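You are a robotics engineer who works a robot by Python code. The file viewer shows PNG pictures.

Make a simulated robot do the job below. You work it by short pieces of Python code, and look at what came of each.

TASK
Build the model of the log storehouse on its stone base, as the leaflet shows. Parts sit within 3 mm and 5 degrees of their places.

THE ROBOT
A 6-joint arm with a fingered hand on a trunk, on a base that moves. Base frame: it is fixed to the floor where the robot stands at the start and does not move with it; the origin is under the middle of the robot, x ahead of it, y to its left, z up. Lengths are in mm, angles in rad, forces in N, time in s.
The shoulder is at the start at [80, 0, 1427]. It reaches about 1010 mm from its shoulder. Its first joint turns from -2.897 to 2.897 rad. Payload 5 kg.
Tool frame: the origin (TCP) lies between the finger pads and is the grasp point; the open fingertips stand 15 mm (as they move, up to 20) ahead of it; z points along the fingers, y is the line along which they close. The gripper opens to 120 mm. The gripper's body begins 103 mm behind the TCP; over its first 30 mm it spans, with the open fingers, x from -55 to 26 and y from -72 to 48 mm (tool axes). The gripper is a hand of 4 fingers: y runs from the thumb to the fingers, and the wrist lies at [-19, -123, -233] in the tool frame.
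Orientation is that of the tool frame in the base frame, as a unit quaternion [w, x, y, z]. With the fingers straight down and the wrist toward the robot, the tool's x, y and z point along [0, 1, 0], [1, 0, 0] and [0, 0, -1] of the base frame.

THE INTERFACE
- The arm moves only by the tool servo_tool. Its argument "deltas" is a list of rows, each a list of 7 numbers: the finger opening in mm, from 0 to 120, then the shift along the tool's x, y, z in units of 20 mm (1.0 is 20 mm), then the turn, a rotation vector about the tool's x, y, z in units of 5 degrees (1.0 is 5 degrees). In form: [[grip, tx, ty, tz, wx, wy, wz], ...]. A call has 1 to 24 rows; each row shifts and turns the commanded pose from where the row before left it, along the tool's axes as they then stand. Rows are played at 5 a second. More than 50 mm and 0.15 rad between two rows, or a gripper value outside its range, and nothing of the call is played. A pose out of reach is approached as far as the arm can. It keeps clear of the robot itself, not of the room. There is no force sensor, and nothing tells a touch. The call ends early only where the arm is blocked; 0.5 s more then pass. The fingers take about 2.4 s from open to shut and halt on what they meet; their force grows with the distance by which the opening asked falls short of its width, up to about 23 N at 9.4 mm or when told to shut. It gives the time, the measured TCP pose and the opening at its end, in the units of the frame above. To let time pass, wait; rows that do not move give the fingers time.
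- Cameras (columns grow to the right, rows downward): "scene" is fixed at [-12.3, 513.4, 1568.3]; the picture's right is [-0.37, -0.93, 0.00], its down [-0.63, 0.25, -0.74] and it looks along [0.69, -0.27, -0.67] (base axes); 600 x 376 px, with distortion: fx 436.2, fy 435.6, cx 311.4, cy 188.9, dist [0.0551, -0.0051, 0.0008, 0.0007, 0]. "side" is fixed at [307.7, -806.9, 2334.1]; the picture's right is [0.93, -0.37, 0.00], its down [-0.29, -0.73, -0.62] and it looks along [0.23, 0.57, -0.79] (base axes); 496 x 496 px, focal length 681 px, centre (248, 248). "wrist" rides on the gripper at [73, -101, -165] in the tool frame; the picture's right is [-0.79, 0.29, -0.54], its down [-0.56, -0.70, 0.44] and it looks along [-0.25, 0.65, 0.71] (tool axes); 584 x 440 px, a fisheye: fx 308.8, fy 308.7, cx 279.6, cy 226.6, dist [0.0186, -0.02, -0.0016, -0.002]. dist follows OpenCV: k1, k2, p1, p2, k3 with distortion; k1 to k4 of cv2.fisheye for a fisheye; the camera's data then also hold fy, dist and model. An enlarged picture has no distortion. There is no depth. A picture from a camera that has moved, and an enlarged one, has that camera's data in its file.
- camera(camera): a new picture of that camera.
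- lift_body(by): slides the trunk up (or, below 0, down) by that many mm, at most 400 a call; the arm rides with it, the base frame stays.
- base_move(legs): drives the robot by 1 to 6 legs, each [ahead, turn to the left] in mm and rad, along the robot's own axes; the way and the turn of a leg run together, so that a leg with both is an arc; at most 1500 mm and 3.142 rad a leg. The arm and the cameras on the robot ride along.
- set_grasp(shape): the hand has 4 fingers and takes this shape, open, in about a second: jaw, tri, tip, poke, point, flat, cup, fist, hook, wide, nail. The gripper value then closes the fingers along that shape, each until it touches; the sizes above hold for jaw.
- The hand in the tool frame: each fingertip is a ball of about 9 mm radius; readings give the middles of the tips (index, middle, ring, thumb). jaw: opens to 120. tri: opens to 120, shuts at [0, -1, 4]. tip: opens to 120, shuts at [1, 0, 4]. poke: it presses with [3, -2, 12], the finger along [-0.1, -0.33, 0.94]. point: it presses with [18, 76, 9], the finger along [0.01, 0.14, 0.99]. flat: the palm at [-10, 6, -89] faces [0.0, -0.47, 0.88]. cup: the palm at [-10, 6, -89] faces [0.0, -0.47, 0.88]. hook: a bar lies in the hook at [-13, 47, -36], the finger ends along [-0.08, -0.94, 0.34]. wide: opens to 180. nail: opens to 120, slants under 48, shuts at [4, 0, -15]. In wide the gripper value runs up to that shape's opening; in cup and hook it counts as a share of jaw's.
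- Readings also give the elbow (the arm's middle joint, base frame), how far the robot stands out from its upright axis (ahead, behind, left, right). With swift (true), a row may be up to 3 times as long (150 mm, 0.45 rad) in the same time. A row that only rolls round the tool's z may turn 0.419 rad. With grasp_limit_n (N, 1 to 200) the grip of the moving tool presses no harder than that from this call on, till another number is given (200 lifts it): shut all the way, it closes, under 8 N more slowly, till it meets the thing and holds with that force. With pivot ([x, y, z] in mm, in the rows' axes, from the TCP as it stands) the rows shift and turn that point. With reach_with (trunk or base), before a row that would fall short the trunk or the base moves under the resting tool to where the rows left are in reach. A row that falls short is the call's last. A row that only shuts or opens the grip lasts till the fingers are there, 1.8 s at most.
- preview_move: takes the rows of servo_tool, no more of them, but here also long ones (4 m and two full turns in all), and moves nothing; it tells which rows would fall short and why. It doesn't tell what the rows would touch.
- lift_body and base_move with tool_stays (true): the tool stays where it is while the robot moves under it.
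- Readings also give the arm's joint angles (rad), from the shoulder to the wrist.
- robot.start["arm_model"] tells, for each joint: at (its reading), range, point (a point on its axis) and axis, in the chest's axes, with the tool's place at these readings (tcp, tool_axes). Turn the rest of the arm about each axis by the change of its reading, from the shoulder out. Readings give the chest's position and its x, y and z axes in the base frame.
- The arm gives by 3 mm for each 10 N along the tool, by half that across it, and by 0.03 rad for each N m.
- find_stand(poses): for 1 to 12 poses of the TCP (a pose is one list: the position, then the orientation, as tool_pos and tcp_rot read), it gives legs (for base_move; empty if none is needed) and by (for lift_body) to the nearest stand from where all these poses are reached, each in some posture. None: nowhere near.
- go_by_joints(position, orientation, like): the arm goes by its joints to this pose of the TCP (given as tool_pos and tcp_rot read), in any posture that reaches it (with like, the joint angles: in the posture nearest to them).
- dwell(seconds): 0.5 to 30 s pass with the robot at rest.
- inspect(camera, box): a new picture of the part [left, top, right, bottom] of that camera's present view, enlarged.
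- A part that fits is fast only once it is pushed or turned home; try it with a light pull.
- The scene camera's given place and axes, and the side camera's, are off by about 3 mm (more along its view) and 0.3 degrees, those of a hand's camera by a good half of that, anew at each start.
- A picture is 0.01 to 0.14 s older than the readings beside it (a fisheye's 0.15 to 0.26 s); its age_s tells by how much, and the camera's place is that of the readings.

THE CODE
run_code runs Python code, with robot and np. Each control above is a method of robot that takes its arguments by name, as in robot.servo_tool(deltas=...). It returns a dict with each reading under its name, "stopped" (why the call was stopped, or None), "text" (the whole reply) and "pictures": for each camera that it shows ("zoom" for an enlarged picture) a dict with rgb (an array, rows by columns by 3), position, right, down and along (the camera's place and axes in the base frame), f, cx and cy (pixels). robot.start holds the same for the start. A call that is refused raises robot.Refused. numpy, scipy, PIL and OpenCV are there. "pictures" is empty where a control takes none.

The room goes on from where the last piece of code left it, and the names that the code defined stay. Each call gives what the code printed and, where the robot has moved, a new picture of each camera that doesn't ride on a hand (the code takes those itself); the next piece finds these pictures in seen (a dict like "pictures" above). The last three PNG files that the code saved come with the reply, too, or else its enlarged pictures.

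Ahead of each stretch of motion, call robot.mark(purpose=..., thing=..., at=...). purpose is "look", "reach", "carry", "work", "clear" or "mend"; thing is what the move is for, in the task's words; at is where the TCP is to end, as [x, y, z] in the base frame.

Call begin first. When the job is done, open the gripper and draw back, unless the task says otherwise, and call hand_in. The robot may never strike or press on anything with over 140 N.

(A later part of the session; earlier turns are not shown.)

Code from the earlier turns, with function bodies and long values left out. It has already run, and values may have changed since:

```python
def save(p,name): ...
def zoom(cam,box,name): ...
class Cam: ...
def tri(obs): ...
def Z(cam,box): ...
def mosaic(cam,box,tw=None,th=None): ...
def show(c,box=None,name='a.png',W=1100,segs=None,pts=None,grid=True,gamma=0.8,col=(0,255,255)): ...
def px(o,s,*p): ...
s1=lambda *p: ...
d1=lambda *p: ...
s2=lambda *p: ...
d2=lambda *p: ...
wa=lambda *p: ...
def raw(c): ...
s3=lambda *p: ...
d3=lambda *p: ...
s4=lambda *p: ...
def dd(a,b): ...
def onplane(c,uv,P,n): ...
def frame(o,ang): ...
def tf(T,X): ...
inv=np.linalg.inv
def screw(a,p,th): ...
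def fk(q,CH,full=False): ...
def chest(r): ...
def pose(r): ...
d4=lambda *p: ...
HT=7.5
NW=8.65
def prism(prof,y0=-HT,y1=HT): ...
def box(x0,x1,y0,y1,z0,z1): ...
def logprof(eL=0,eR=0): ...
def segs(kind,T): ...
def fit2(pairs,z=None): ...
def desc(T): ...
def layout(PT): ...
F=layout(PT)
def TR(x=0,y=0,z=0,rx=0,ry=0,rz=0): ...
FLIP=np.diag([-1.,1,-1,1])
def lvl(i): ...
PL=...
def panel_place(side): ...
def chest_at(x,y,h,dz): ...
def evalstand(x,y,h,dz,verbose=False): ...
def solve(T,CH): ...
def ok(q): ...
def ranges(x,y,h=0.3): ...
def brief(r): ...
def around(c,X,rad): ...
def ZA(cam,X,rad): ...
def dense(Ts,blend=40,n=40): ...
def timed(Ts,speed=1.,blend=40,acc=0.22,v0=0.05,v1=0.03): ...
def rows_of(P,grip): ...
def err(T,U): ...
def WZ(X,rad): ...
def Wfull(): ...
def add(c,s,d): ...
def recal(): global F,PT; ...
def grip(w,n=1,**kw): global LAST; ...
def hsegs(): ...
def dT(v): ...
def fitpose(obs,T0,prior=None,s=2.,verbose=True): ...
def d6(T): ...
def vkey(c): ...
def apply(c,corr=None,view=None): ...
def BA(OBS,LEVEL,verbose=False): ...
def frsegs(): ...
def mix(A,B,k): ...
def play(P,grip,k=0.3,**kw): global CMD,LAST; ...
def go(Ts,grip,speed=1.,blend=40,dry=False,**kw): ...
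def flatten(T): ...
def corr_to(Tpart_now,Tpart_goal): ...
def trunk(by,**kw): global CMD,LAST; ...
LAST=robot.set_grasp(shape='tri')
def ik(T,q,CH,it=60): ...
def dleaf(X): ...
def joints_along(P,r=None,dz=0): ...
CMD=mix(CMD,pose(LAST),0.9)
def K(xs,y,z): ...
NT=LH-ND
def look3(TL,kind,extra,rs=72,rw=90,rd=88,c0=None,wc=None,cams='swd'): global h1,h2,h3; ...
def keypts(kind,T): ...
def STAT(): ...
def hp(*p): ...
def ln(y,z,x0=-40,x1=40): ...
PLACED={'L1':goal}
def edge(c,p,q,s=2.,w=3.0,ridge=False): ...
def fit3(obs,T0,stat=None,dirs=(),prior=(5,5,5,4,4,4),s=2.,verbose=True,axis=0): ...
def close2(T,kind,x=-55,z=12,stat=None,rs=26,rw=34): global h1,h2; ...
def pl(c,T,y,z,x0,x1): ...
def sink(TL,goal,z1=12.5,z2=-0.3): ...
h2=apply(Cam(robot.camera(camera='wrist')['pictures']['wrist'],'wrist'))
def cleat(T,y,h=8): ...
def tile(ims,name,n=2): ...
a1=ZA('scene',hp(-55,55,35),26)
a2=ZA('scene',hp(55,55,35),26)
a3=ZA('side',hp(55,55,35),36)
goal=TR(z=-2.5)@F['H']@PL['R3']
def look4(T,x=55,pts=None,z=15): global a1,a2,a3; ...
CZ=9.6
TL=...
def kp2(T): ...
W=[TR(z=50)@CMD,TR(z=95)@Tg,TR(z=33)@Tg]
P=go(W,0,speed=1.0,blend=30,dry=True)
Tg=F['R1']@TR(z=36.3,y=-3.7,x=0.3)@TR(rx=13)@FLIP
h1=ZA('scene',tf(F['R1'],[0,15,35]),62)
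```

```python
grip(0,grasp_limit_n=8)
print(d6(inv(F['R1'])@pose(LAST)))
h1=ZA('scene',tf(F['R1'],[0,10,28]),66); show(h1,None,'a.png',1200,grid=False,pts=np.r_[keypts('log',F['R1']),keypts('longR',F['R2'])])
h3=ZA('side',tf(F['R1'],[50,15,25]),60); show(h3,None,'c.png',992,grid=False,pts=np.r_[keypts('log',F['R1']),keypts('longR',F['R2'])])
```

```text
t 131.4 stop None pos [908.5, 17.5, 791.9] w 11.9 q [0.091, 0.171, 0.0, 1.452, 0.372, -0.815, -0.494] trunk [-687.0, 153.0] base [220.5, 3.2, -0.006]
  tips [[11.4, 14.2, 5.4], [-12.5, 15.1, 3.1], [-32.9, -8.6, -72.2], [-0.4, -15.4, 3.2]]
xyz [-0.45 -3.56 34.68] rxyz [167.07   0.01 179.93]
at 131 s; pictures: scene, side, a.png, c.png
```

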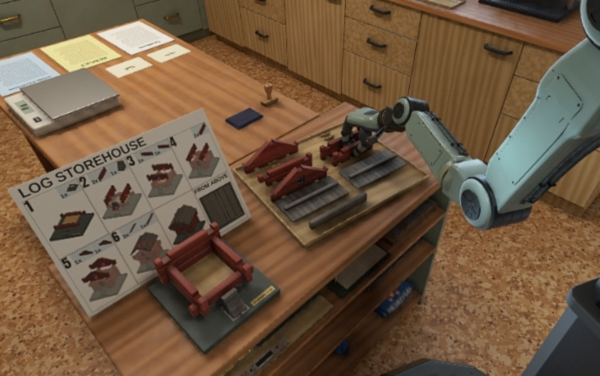

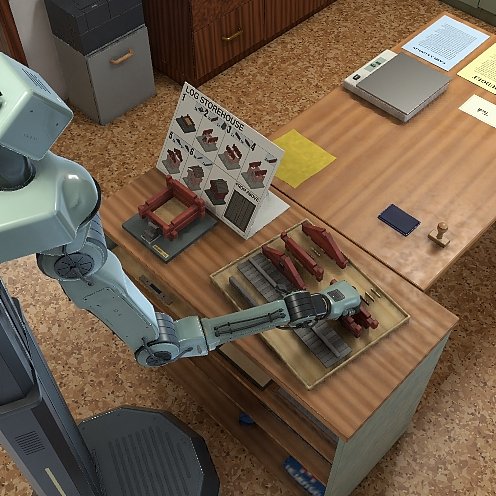

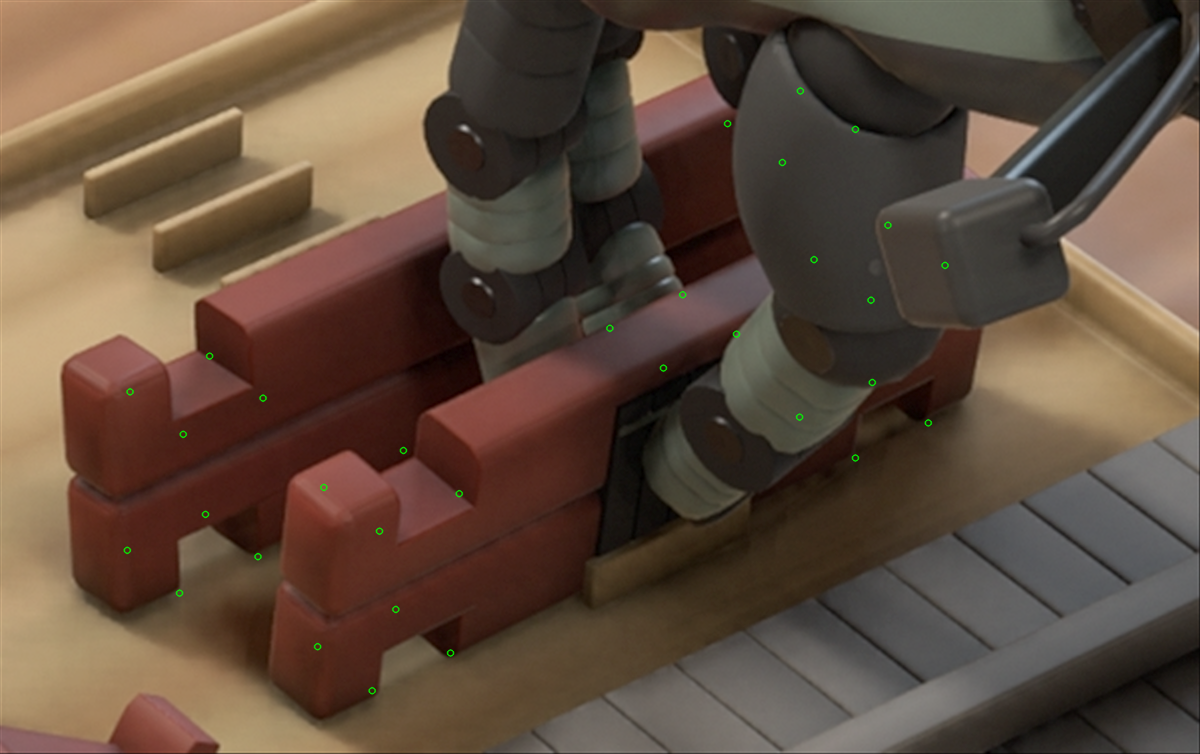

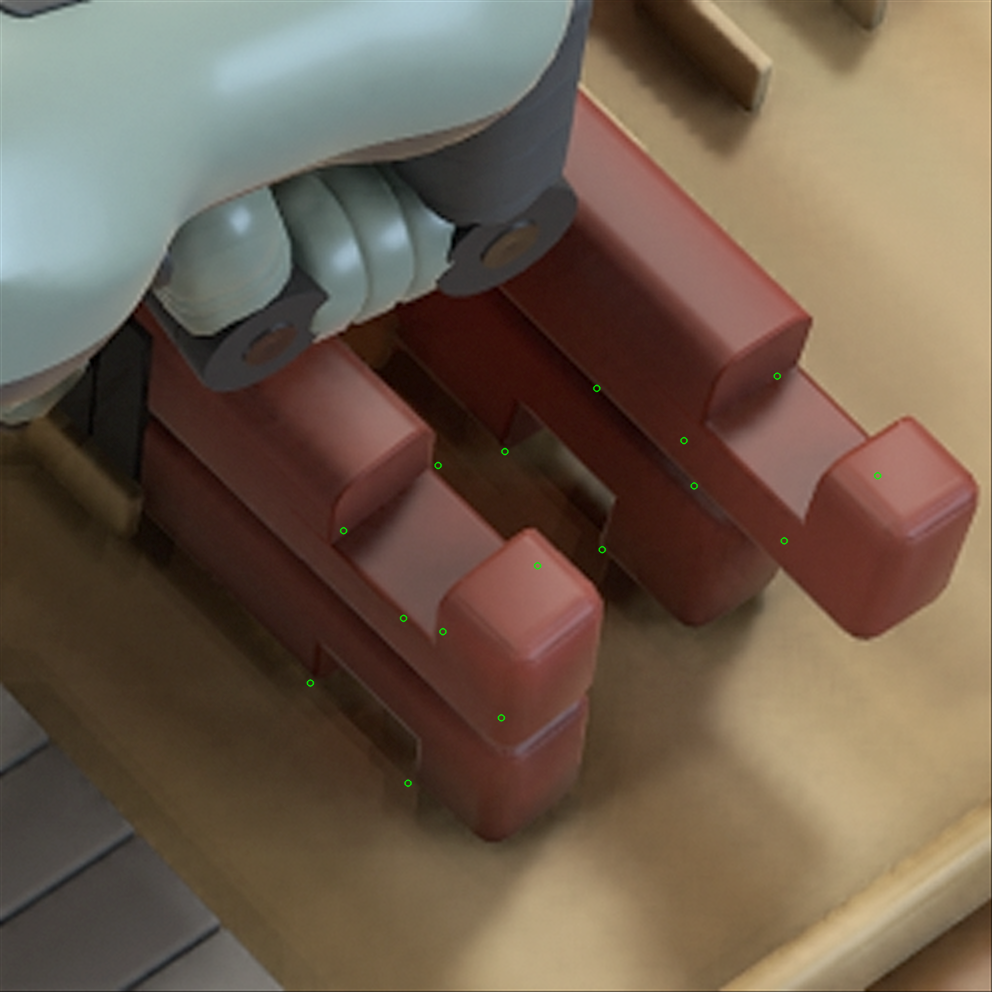

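```python
TL=fit3([(h1,[([-55-NW,-HT,NT],(398,543)),([-55+NW,-HT,NT],(475,505)),([-55+NW,HT,NT],(416,458)),([-55-NW,-HT,CZ],(383,653)),([-55+NW,-HT,CZ],(461,615)),([55+NW,-HT,CZ],(934,378)),([55-NW,-HT,CZ],(858,418))]),
 (h3,[([55-NW,-HT,NT],(333,542)),([55-NW,HT,NT],(431,472)),([55+NW,-HT,NT],(436,641)),([55-NW,-HT,CZ],(319,642)),([55+NW,-HT,CZ],(419,741))])],F['R1'])
print(d6(inv(F['R1'])@TL))
INH=inv(CMD)@TL; HELD=('log',INH); print(d6(INH))
goal=TR(z=-2.7)@F['H']@PL['R1']; Tp=goal@inv(INH); print(d6(Tp))
W=[TR(z=125)@CMD,TR(z=60)@Tp,TR(z=30)@Tp]
P=go(W,0,speed=0.9,blend=55,dry=True)
for T in P: print(tf(T@INH,[0,0,-2.7]).round(0),end=' ')
```

```text
res [0.3  0.15 0.24 0.21 0.03 0.6  0.48 0.12 0.51 0.06 0.21 0.24] 
 sd [0.2  0.25 0.19 0.5  0.2  0.17] view [0. 0. 0. 0. 0. 0.]
xyz [-0.02 -0.42  0.22] rxyz [3.86 0.19 1.31]
xyz [ 0.26 -4.93 35.77] rxyz [170.87  -0.48 178.76]
xyz [551.75 491.33 856.26] rxyz [170.86   0.28 112.44]
rows 22 unreached 0 elbow 1.42..2.09 pitch -1.45..-0.81 roll -0.49..0.83 leaflet 129
[912.  18. 755.] [912.  18. 763.] [912.  18. 781.] [912.  18. 809.] [910.  20. 847.] [893.  42. 876.] [868.  75. 879.] [843. 109. 879.] [818. 142. 879.] [793. 175. 879.] [767. 208. 879.] [742. 241. 879.] [717. 275. 878.] [692. 308. 878.] [667. 341. 878.] [642. 374. 878.] [617. 407. 878.] [595. 435. 878.] [577. 459. 877.] [564. 477. 872.] [555. 488. 862.] [553. 491. 852.] [552. 492. 847.]
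at 131 s; pictures: none, as the robot has not moved
```

```python
robot.mark(purpose='carry',thing='door log',at=[float(v) for v in Tp[:3,3]])
play(P,0,k=0.1)
TL=CMD@INH
def look5(TL,kind,rs=72,rw=120,rd=95,pts=None,cams='swd',c0=None):
    global h1,h2,h3
    c0=tf(TL,[0,0,10]) if c0 is None else c0; pts=kp2(TL) if pts is None else pts
    if 's' in cams: h1=ZA('scene',c0,rs); show(h1,None,'a.png',1200,grid=False,pts=pts,gamma=0.65)
    if 'w' in cams: h2=WZ(tf(pose(LAST),[15,0,15]),rw); show(h2,None,'b.png',1168,grid=False,pts=pts,gamma=0.65)
    if 'd' in cams: h3=ZA('side',c0,rd); show(h3,None,'c.png',992,grid=False,pts=pts,gamma=0.65)
look5(TL,'log')
```

```text
t 136.1 stop None pos [551.9, 491.9, 886.1] w 11.9 q [-1.316, 0.154, 0.0, 1.787, -0.625, -1.419, 0.848] trunk [-687.0, 153.0] base [220.5, 3.2, -0.006]
  tips [[11.4, 14.2, 5.4], [-12.5, 15.1, 3.1], [-32.6, -5.3, -78.8], [-0.4, -15.4, 3.2]]
  off aim: dp [ 0.15  0.57 -0.16] drot(deg) [-0.2   0.06 -0.24]
at 136 s; pictures: scene, side, a.png, b.png, c.png
```

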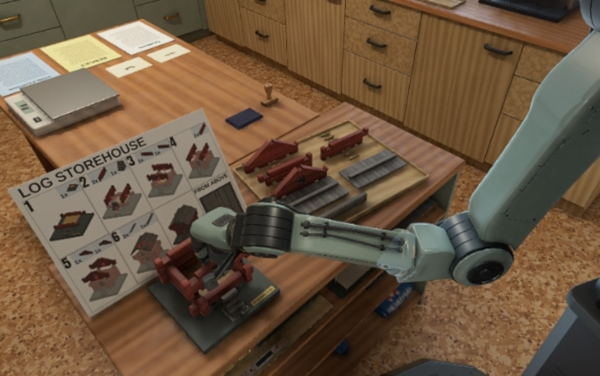

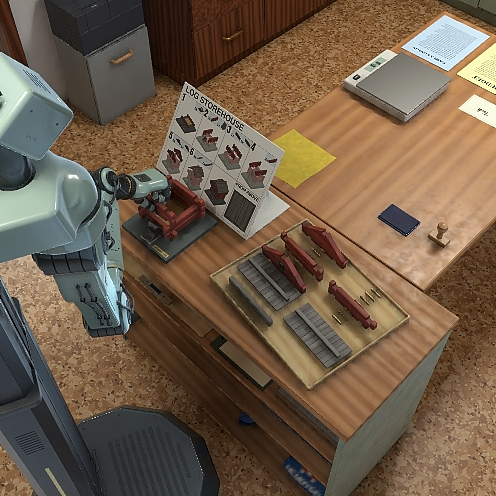

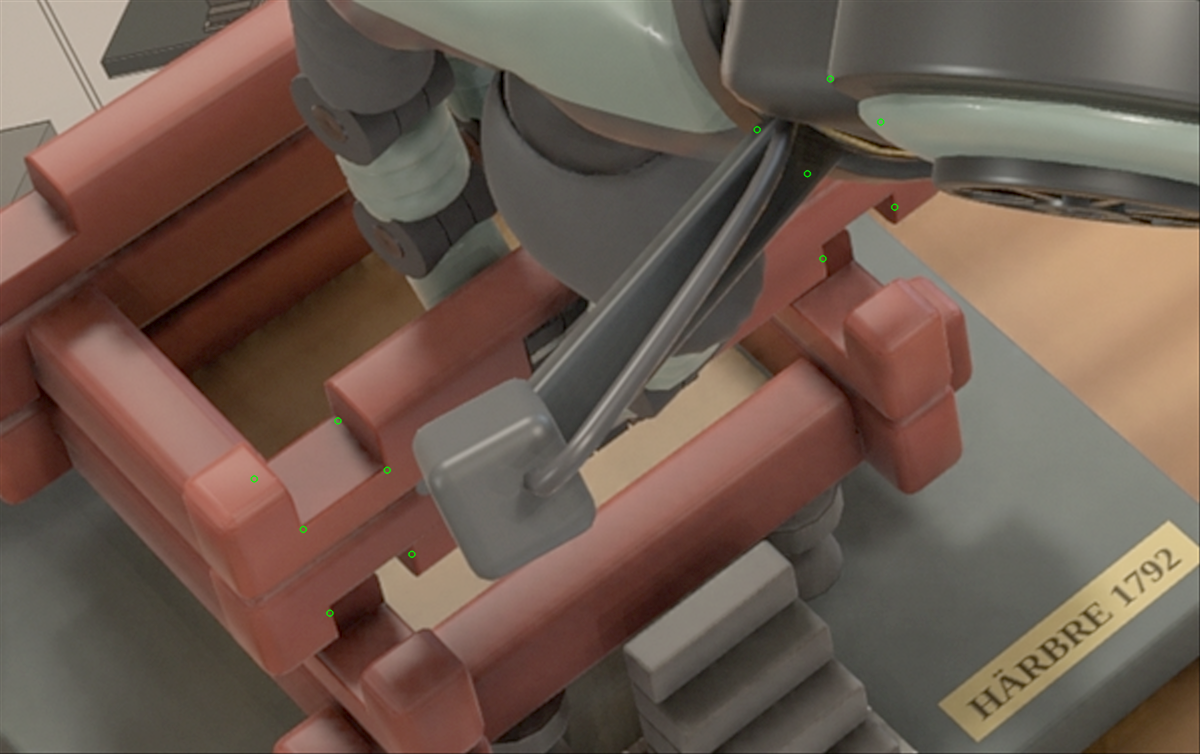

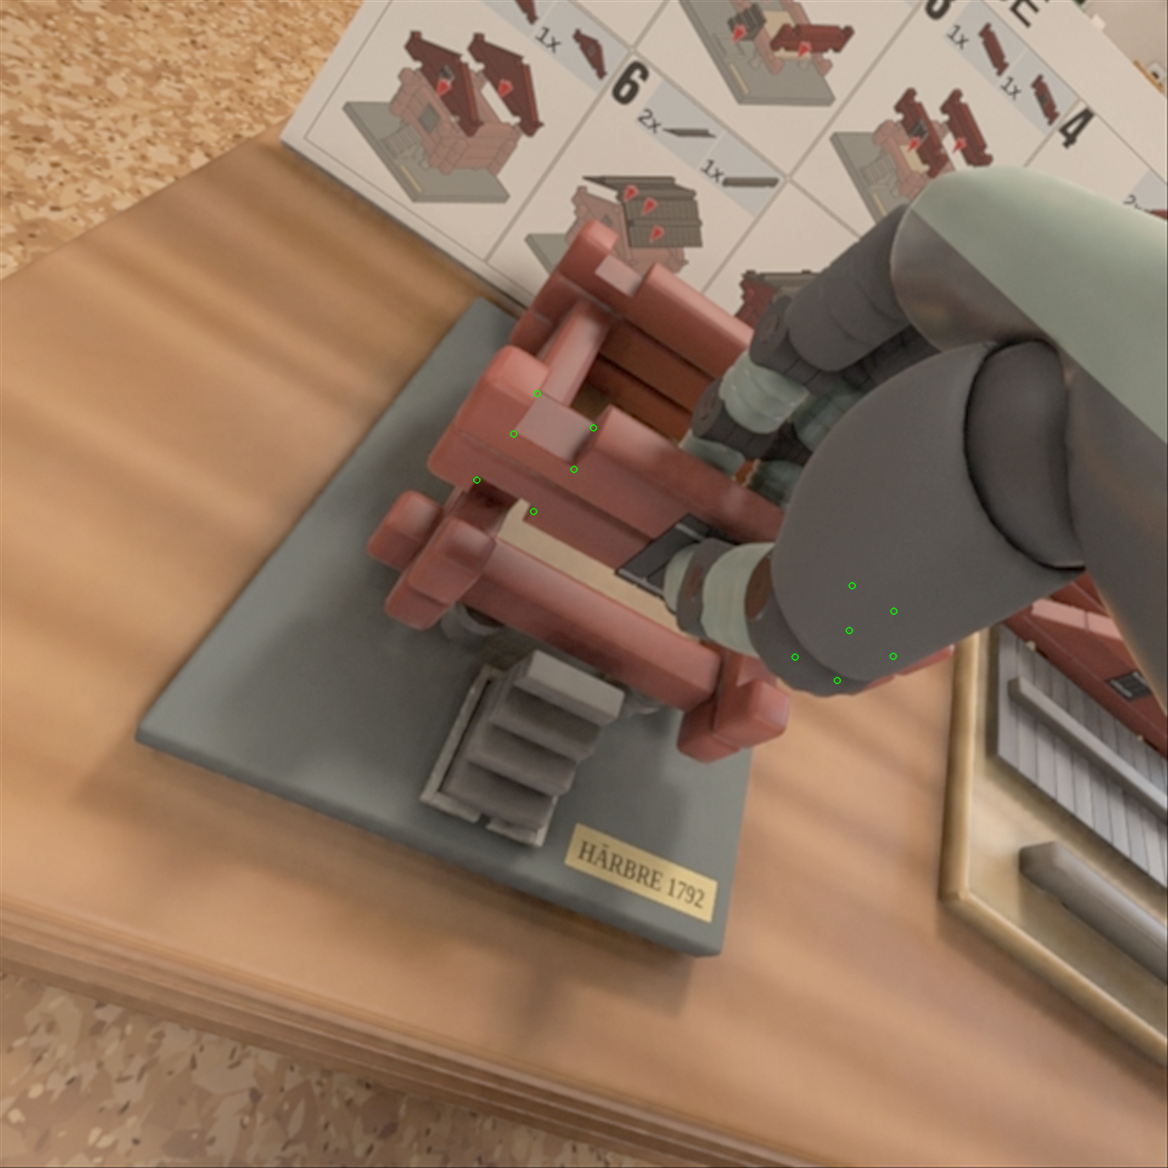

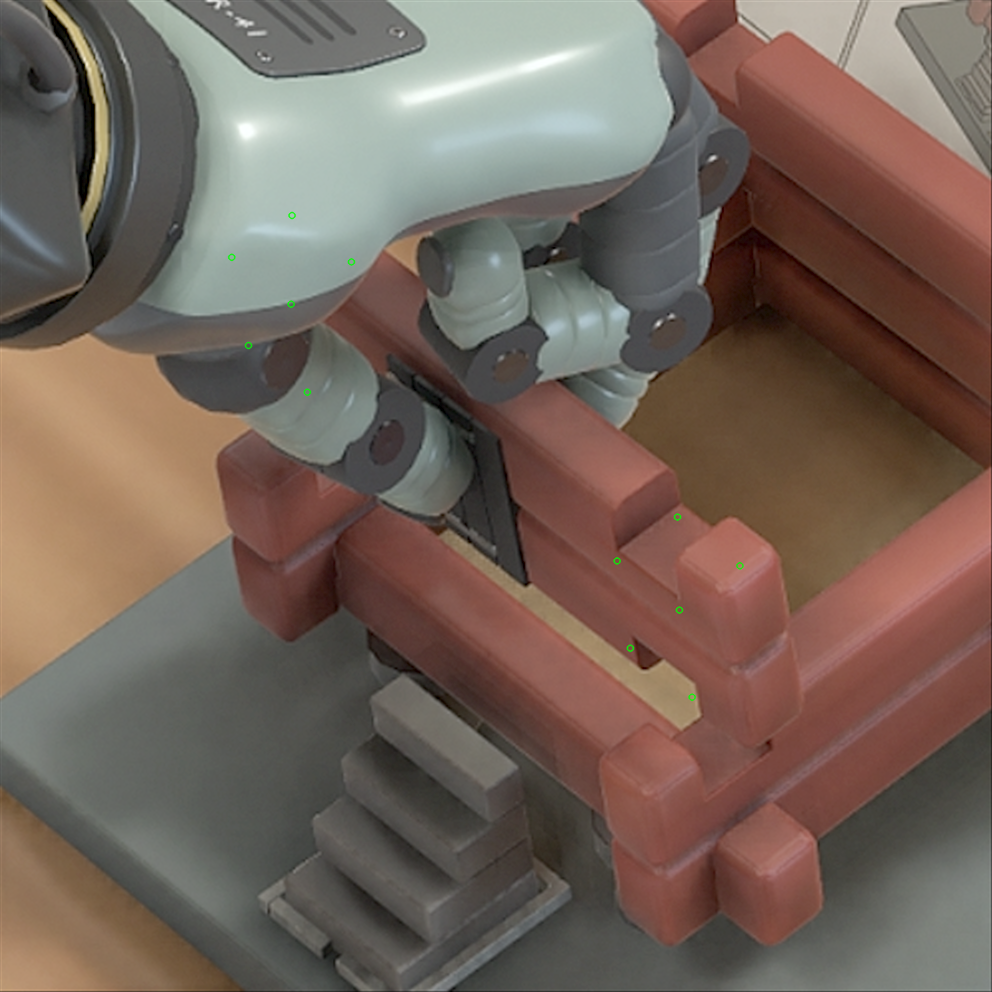

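```python
TL=fit3([(h1,[([-55-NW,-HT,NT],(303,526)),([-55+NW,-HT,NT],(384,464)),([-55+NW,HT,NT],(334,416)),([-55-NW,-HT,CZ],(329,604)),([55-NW,-HT,CZ],(822,245)),([55+NW,-HT,CZ],(893,194))]),
 (h3,[([55-NW,-HT,NT],(618,551)),([55-NW,HT,NT],(679,508)),([55+NW,-HT,NT],(680,600)),([55-NW,-HT,CZ],(633,636)),([55+NW,-HT,CZ],(695,685))])],TL)
print(d6(inv(goal)@TL))
look4(TL,pts=np.r_[kp2(TL),kp2(TR(z=-1.5)@F['H']@PL['L1']),kp2(TR(z=-1.5)@F['H']@PL['L3'])],z=3)
```

```text
res [0.39 0.18 0.39 0.3  0.24 0.15 0.09 0.36 0.21 0.51 0.3 ] 
 sd [0.23 0.32 0.3  0.54 0.29 0.24] view [0. 0. 0. 0. 0. 0.]
xyz [ 0.78  1.   31.72] rxyz [ 0.77 -1.07 -0.11]
at 136 s; pictures: a.png, b.png, c.png
```

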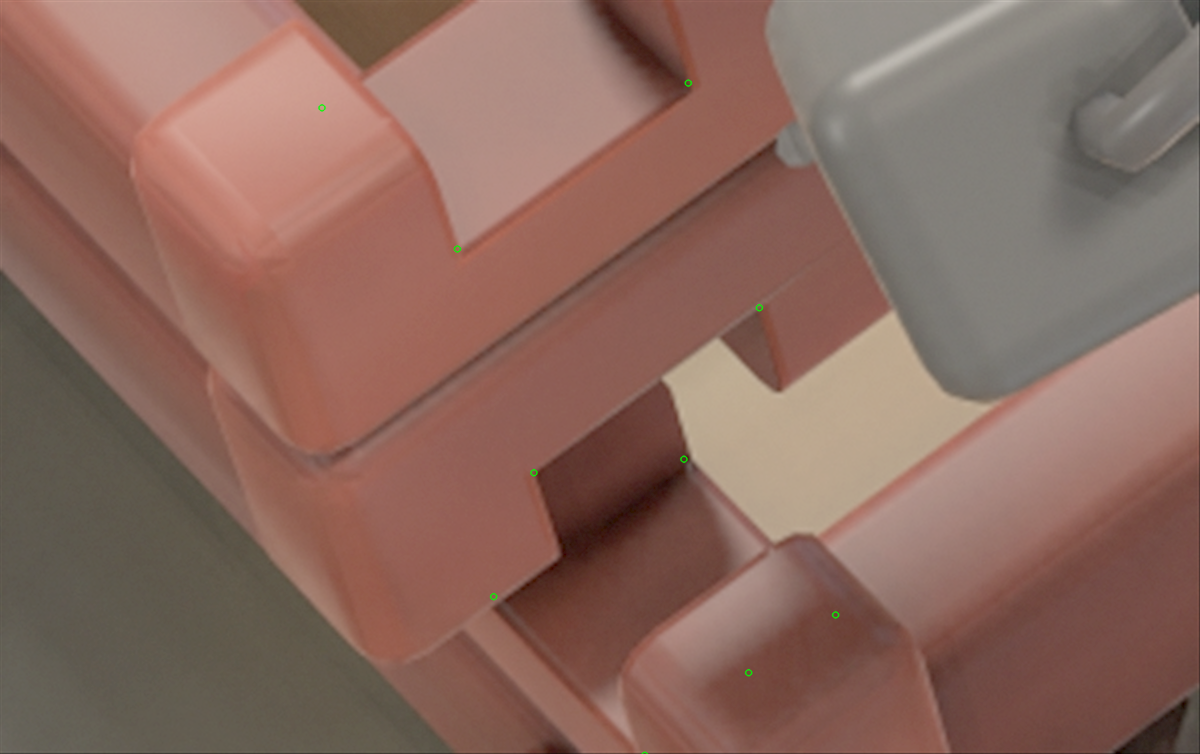

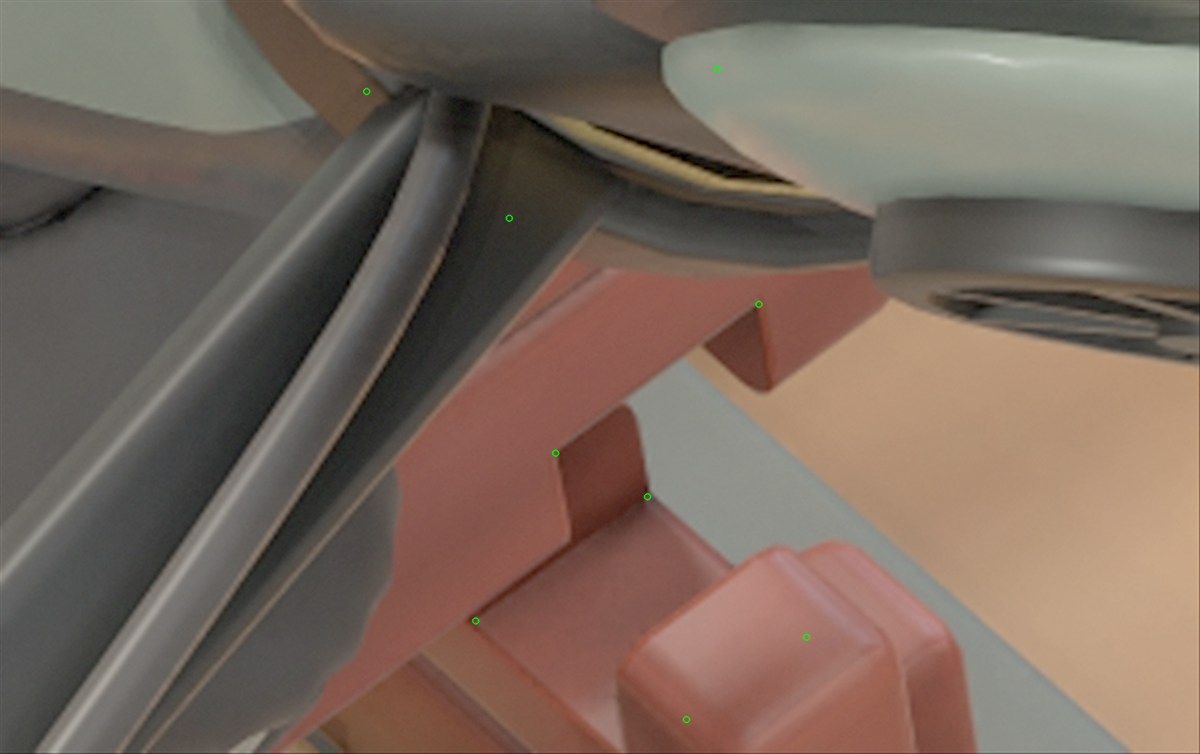

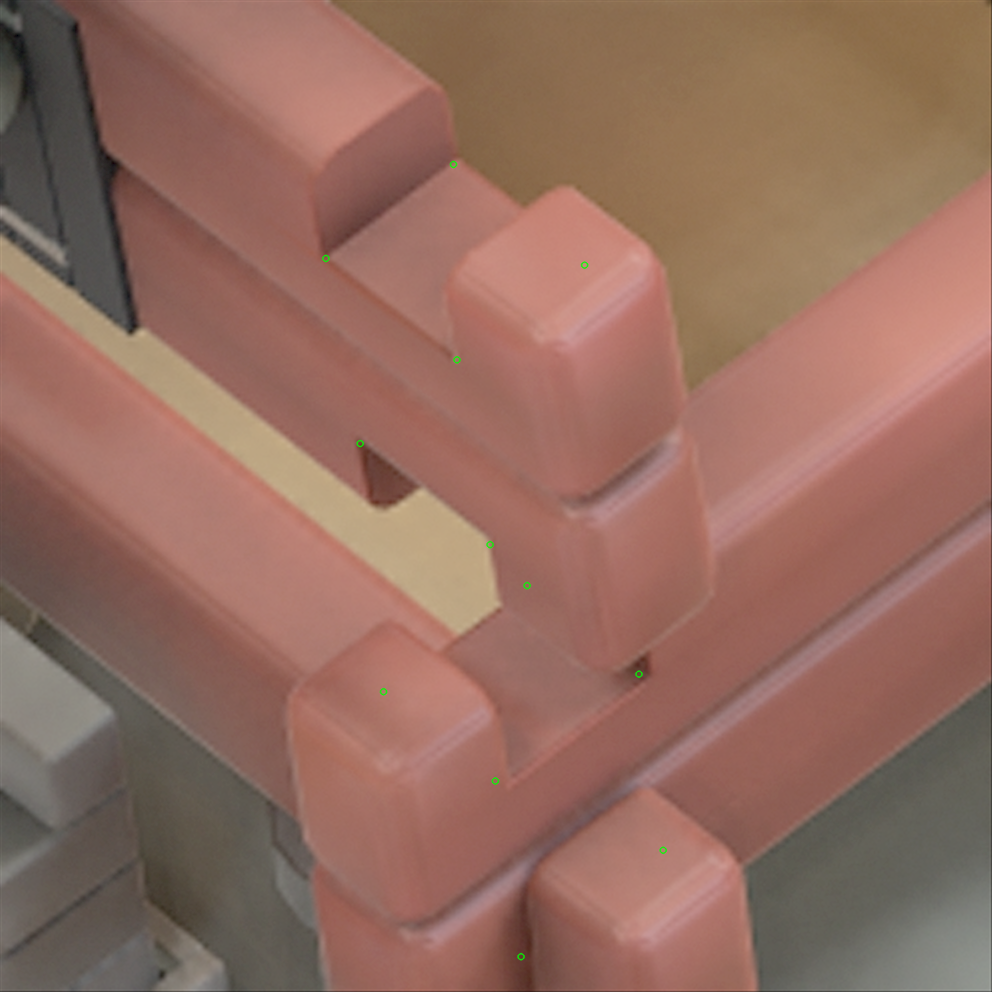

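```python
goal=F['H']@TR(x=0.2,y=0.5,z=-2.7)@PL['R1']
Ta=corr_to(TL,TR(z=13.5)@goal)
go([TR(z=13)@Ta,Ta],0,speed=0.12,blend=2,k=0.0)
TL=TR(z=13.5)@goal
look4(TL)
```

```text
rows 4 unreached 0 elbow 1.74..1.78 pitch -1.40..-1.36 roll 0.83..0.86 leaflet 166
t 137.3 stop None pos [551.5, 492.9, 866.1] w 11.9 q [-1.302, 0.134, 0.0, 1.754, -0.599, -1.361, 0.871] trunk [-687.0, 153.0] base [220.5, 3.2, -0.006]
  tips [[11.4, 14.2, 5.4], [-11.6, 14.7, 4.8], [-32.6, -5.3, -78.8], [-0.4, -15.4, 3.2]]
  off aim: dp [-0.26  1.59 -1.95] drot(deg) [-0.03 -0.02  0.18]
at 137 s; pictures: scene, side, a.png, b.png, c.png
```

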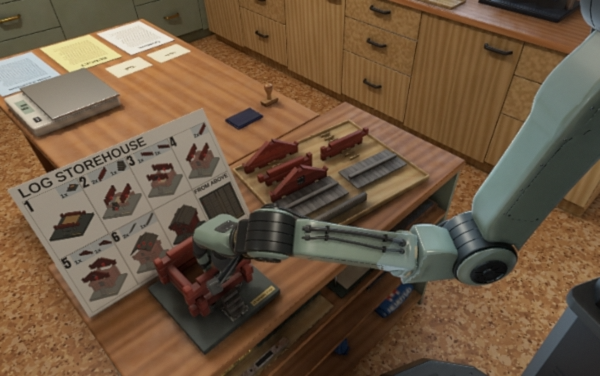

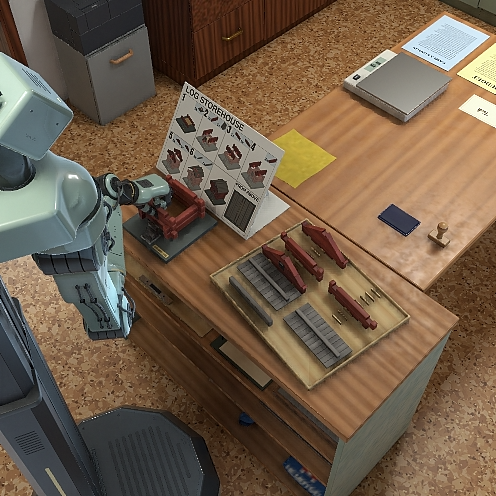

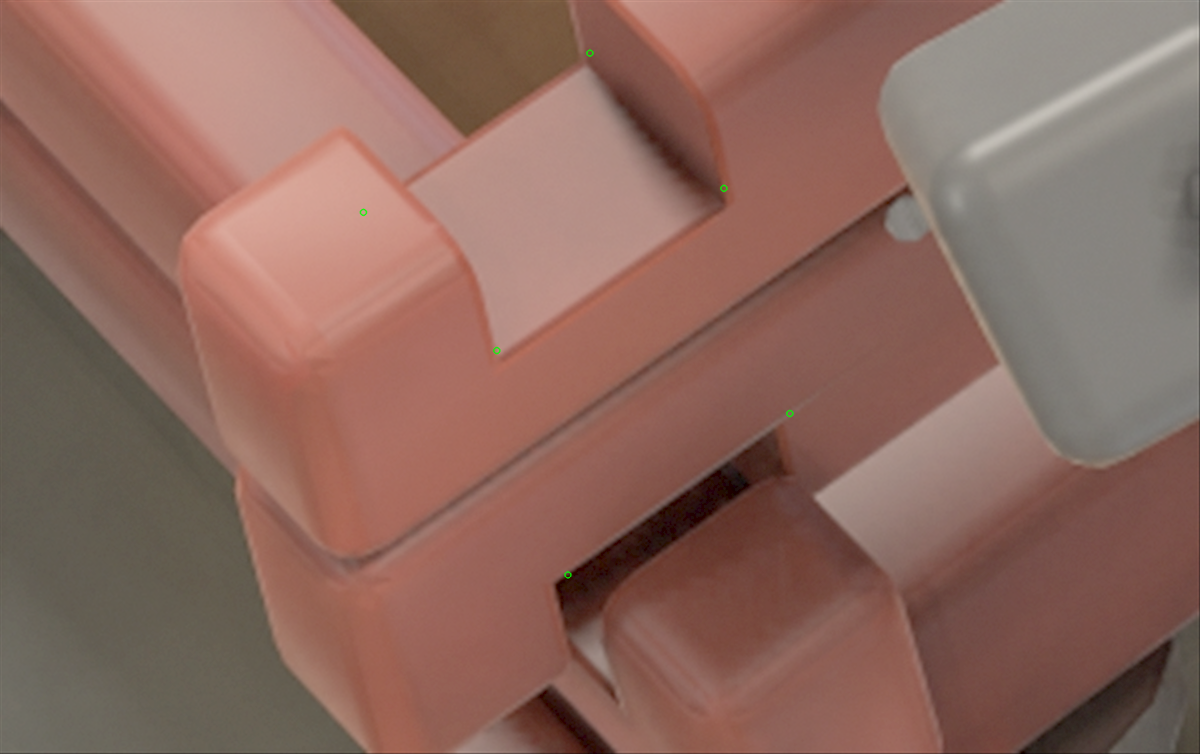

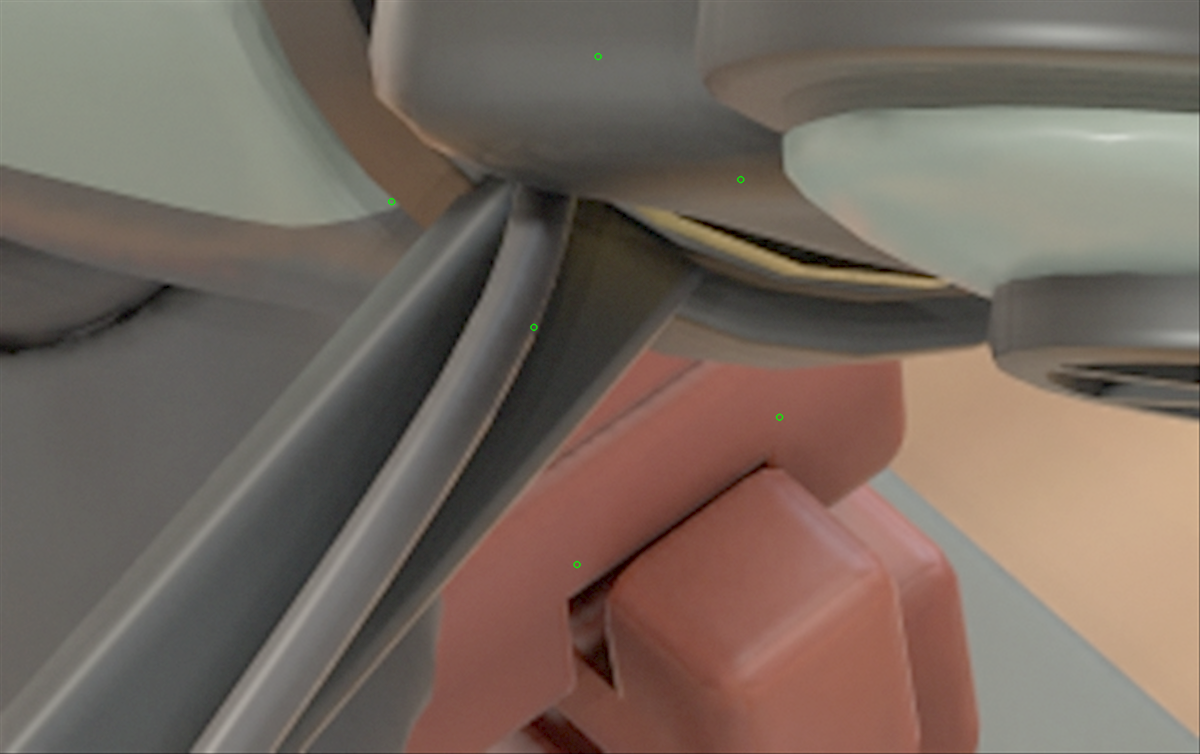

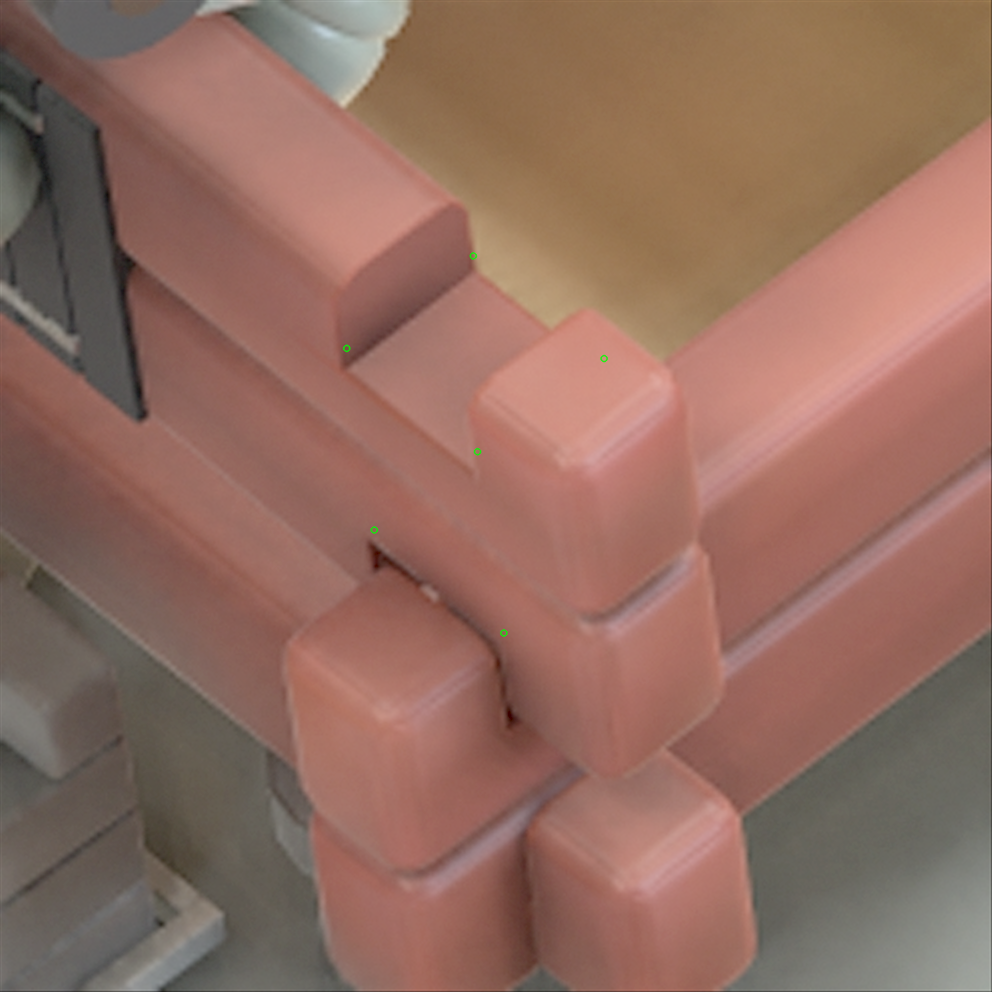

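```python
TL=fit3([(a1,[([-55-NW,-HT,NT],(499,358)),([-55+NW,-HT,NT],(725,199)),([-55+NW,HT,NT],(587,62)),([-55-NW,-HT,CZ],(555,583)),([-55+NW,-HT,CZ],(778,424))]),
 (a2,[([55-NW,-HT,CZ],(567,600))]),
 (a3,[([55-NW,-HT,NT],(347,367)),([55-NW,HT,NT],(476,272)),([55+NW,-HT,NT],(476,470)),([55-NW,-HT,CZ],(369,540))])],TL)
print(d6(inv(goal)@TL))
```

```text
res [0.21 0.12 0.09 0.12 0.18 0.21 0.12 0.39 0.27 0.18] 
 sd [0.28 0.32 0.29 0.55 0.33 0.25] view [0. 0. 0. 0. 0. 0.]
xyz [-1.4   0.09 12.14] rxyz [0.61 1.62 0.32]
at 137 s; pictures: none, as the robot has not moved
```

```python
P=[CMD,corr_to(TL,TR(z=13)@goal)]+[corr_to(TL,TR(z=z)@goal) for z in (12.5,10,7,4,1.5,0,-0.5)]
play(P,0,k=0.0)
look4(goal)
```

```text
t 139.1 stop None pos [551.8, 491.4, 854.9] w 11.9 q [-1.307, 0.145, 0.0, 1.712, -0.611, -1.365, 0.883] trunk [-687.0, 153.0] base [220.5, 3.2, -0.006]
  tips [[10.7, 13.7, 5.5], [-11.6, 14.7, 4.8], [-32.6, -5.3, -78.8], [-0.4, -15.4, 3.2]]
  off aim: dp [-0.37  0.33 -0.55] drot(deg) [0.29 0.23 0.05]
at 139 s; pictures: scene, side, a.png, b.png, c.png
```

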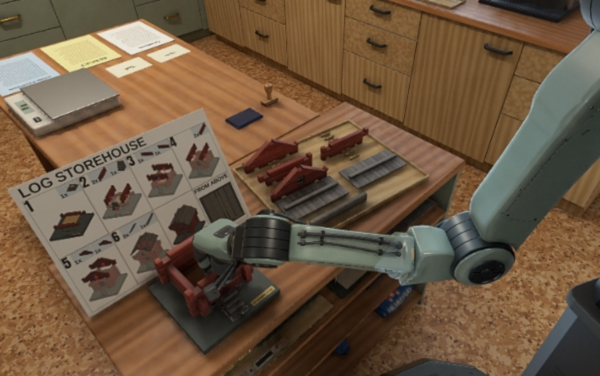

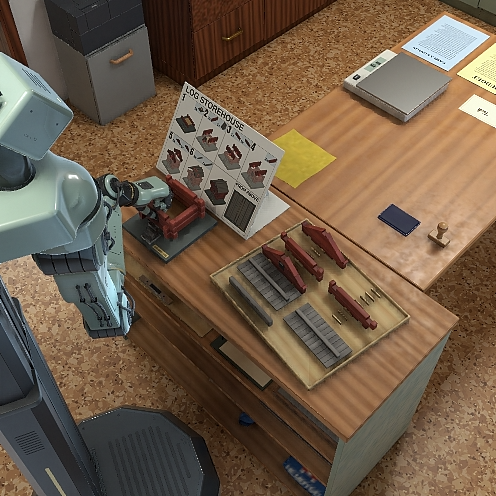

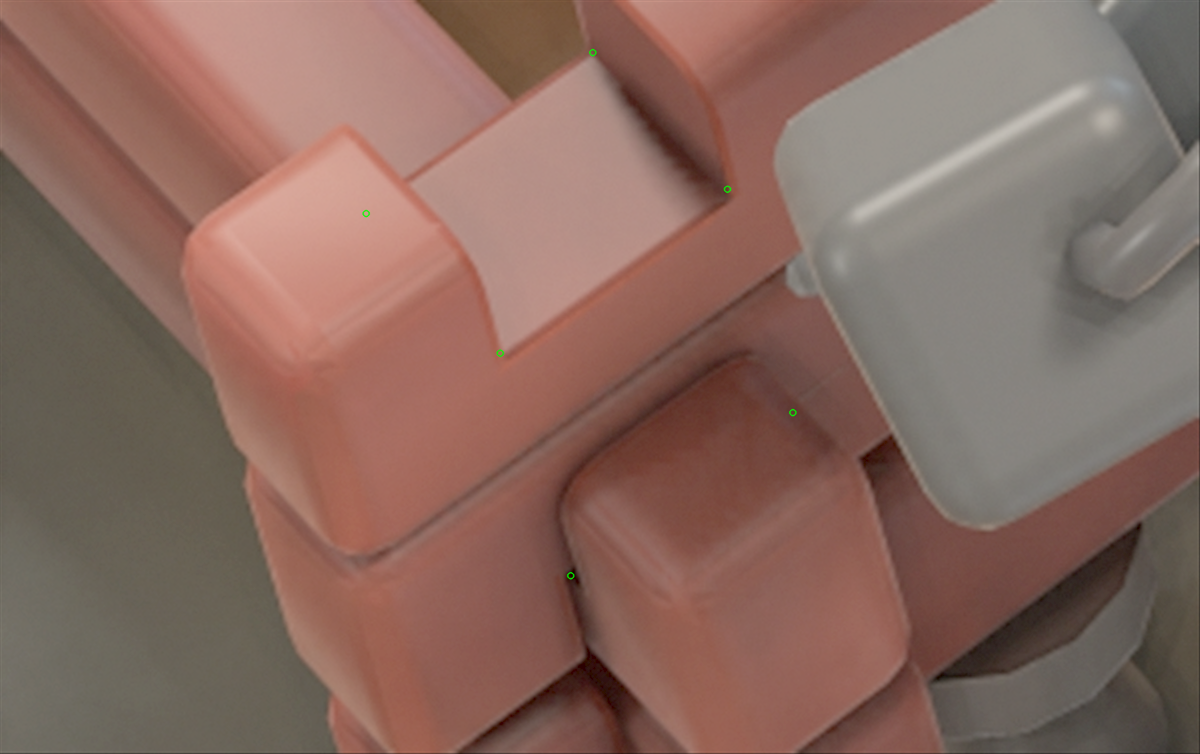

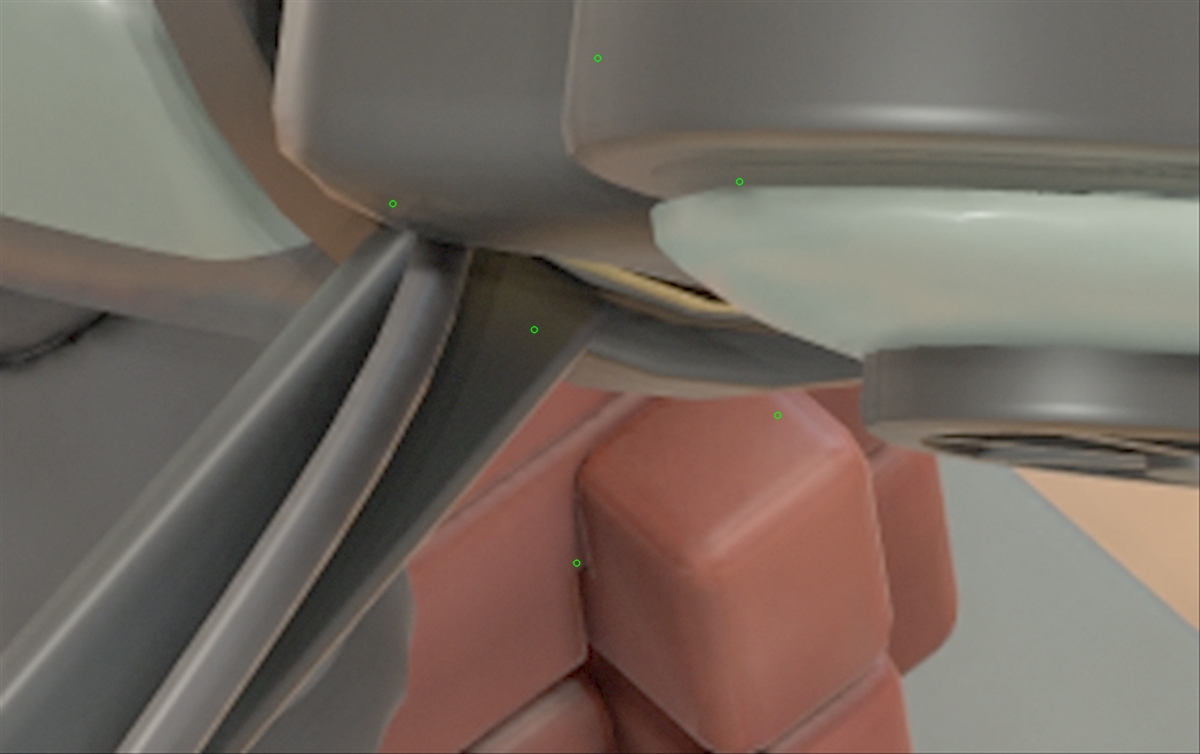

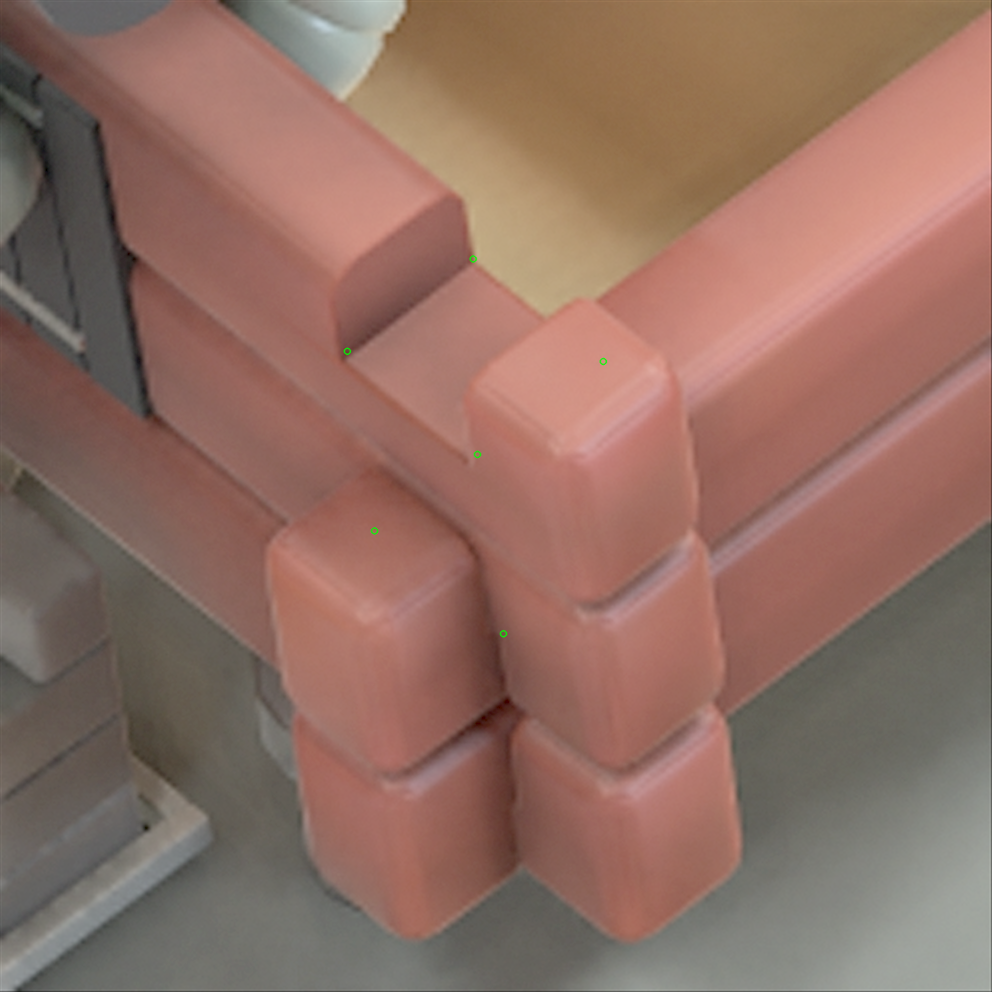

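```python
PLACED['R1']=goal.copy()
DZ={'L2':-3.7,'R2':-3.7,'GP':-4.7,'GW':-4.7,'RB':-4.7,'p1':-4.7,'p2':-4.7}
def feas(T,name,zs=(0,30,60,120)):
    out=[]
    for dz in range(-40,154,10):
        CH=TR(z=dz)@chest(LAST); ok=True
        for z in zs:
            q=solve(TR(z=z)@T,CH)
            if q is None or q[5]<-1.97 or q[3]<0.45: ok=False;break
        out.append('#' if ok else '.')
    print('%-8s'%name,''.join(out))
print('        ',''.join(str(abs(d)//10%10) for d in range(-40,154,10)))
GL={'L2':TR(z=37,x=-5)@TR(rx=-4)@FLIP,'R2':TR(z=37,x=5)@TR(rx=2.5)@FLIP,'GP':TR(z=62)@TR(rx=2.5)@FLIP,'GW':TR(z=62)@TR(rx=2.5)@FLIP,'RB':TR(z=15)@FLIP,'p1':TR(z=18)@FLIP,'p2':TR(z=18)@FLIP}
for k in GL:
    feas(F[k]@GL[k],k+' pick',(0,30)); feas(TR(z=DZ[k])@F['H']@PL[k]@GL[k],k+' put',(0,30,60))
for ry in (-15,10,15,20):
  for rx in (-10,0,10):
    feas(TR(z=-3.7)@F['H']@PL['R2']@TR(z=37,x=5)@TR(ry=ry)@TR(rx=rx)@FLIP,'R2 %d %d'%(ry,rx),(0,30,60))
```

```text
43210123456789012345
L2 pick  ##################..
L2 put   ####################
R2 pick  ##################..
R2 put   ....................
GP pick  #############.......
GP put   ####################
GW pick  ####################
GW put   ####################
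RB pick  ####################
RB put   ####################
p1 pick  ####################
p1 put   ..################..
p2 pick  ####################
p2 put   ................####
R2 -15 -10 ....................
R2 -15 0 ....................
R2 -15 10 ....................
R2 10 -10 ............########
R2 10 0  .............######.
R2 10 10 ....................
R2 15 -10 ..........##########
R2 15 0  ............########
R2 15 10 .............#......
R2 20 -10 ........############
R2 20 0  ..........##########
R2 20 10 ............###.....
at 139 s; pictures: none, as the robot has not moved
```

```python
HELD=None
robot.mark(purpose='clear',thing='door log',at=[float(v) for v in (TR(z=75)@CMD)[:3,3]])
grip(25)
trunk(75)
Tg=F['L2']@TR(z=37,x=-5,y=0.7)@TR(rx=-3)@FLIP
robot.mark(purpose='reach',thing='left long log',at=[float(v) for v in Tg[:3,3]])
W=[TR(z=110)@Tg,TR(z=33)@Tg]
P=go(W,0,speed=1.0,blend=45,dry=True)
for T in P: print(T[:3,3].round(0),end=' ')
play(P,lambda i,n:25 if i<3 else 21,k=0.1)
look3(F['L2'],'longL',None,rs=80,rw=110,rd=110,c0=tf(F['L2'],[0,0,45]))
```

```text
t 140.6 stop None pos [551.8, 491.6, 855.2] w 24.7 q [-1.307, 0.147, 0.0, 1.712, -0.611, -1.365, 0.883] trunk [-687.0, 153.0] base [220.5, 3.2, -0.006]
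  tips [[11.0, 20.5, 5.4], [-11.5, 19.9, 4.7], [-32.6, -8.1, -65.8], [-1.2, -23.4, 3.2]]
t 142.1 stop None pos [552.8, 491.4, 930.9] w 25.1 q [-1.307, 0.145, 0.0, 1.71, -0.613, -1.363, 0.883] trunk [-762.0, 78.0] base [220.5, 3.2, -0.006]
  tips [[11.0, 20.5, 5.4], [-11.5, 19.9, 4.7], [-32.6, -8.1, -65.8], [-1.2, -23.4, 3.2]]
  moved [ 1.  -0.2 75.7] chest 74.29999999999995
rows 17 unreached 0 elbow 1.08..1.75 pitch -1.36..-0.91 roll 0.11..0.87 leaflet 72
[552. 491. 931.] [560. 485. 930.] [575. 474. 929.] [597. 457. 927.] [626. 435. 925.] [661. 409. 922.] [696. 383. 920.] [731. 356. 917.] [765. 330. 914.] [800. 303. 912.] [834. 278. 909.] [864. 255. 907.] [888. 237. 898.] [899. 228. 877.] [901. 227. 856.] [901. 227. 841.] [901. 227. 831.] [901. 227. 827.] t 145.9 stop None pos [901.7, 226.6, 827.6] w 21.8 q [-0.356, 0.394, 0.0, 1.129, -0.066, -0.93, 0.113] trunk [-762.0, 78.0] base [220.5, 3.2, -0.006]
  tips [[11.5, 20.3, 5.4], [-11.0, 18.5, 4.5], [-32.9, -8.3, -64.7], [-1.0, -20.6, 3.2]]
  off aim: dp [ 0.86 -0.58  0.43] drot(deg) [-0.09 -0.07  0.22]
at 146 s; pictures: scene, side, a.png, b.png, c.png
```

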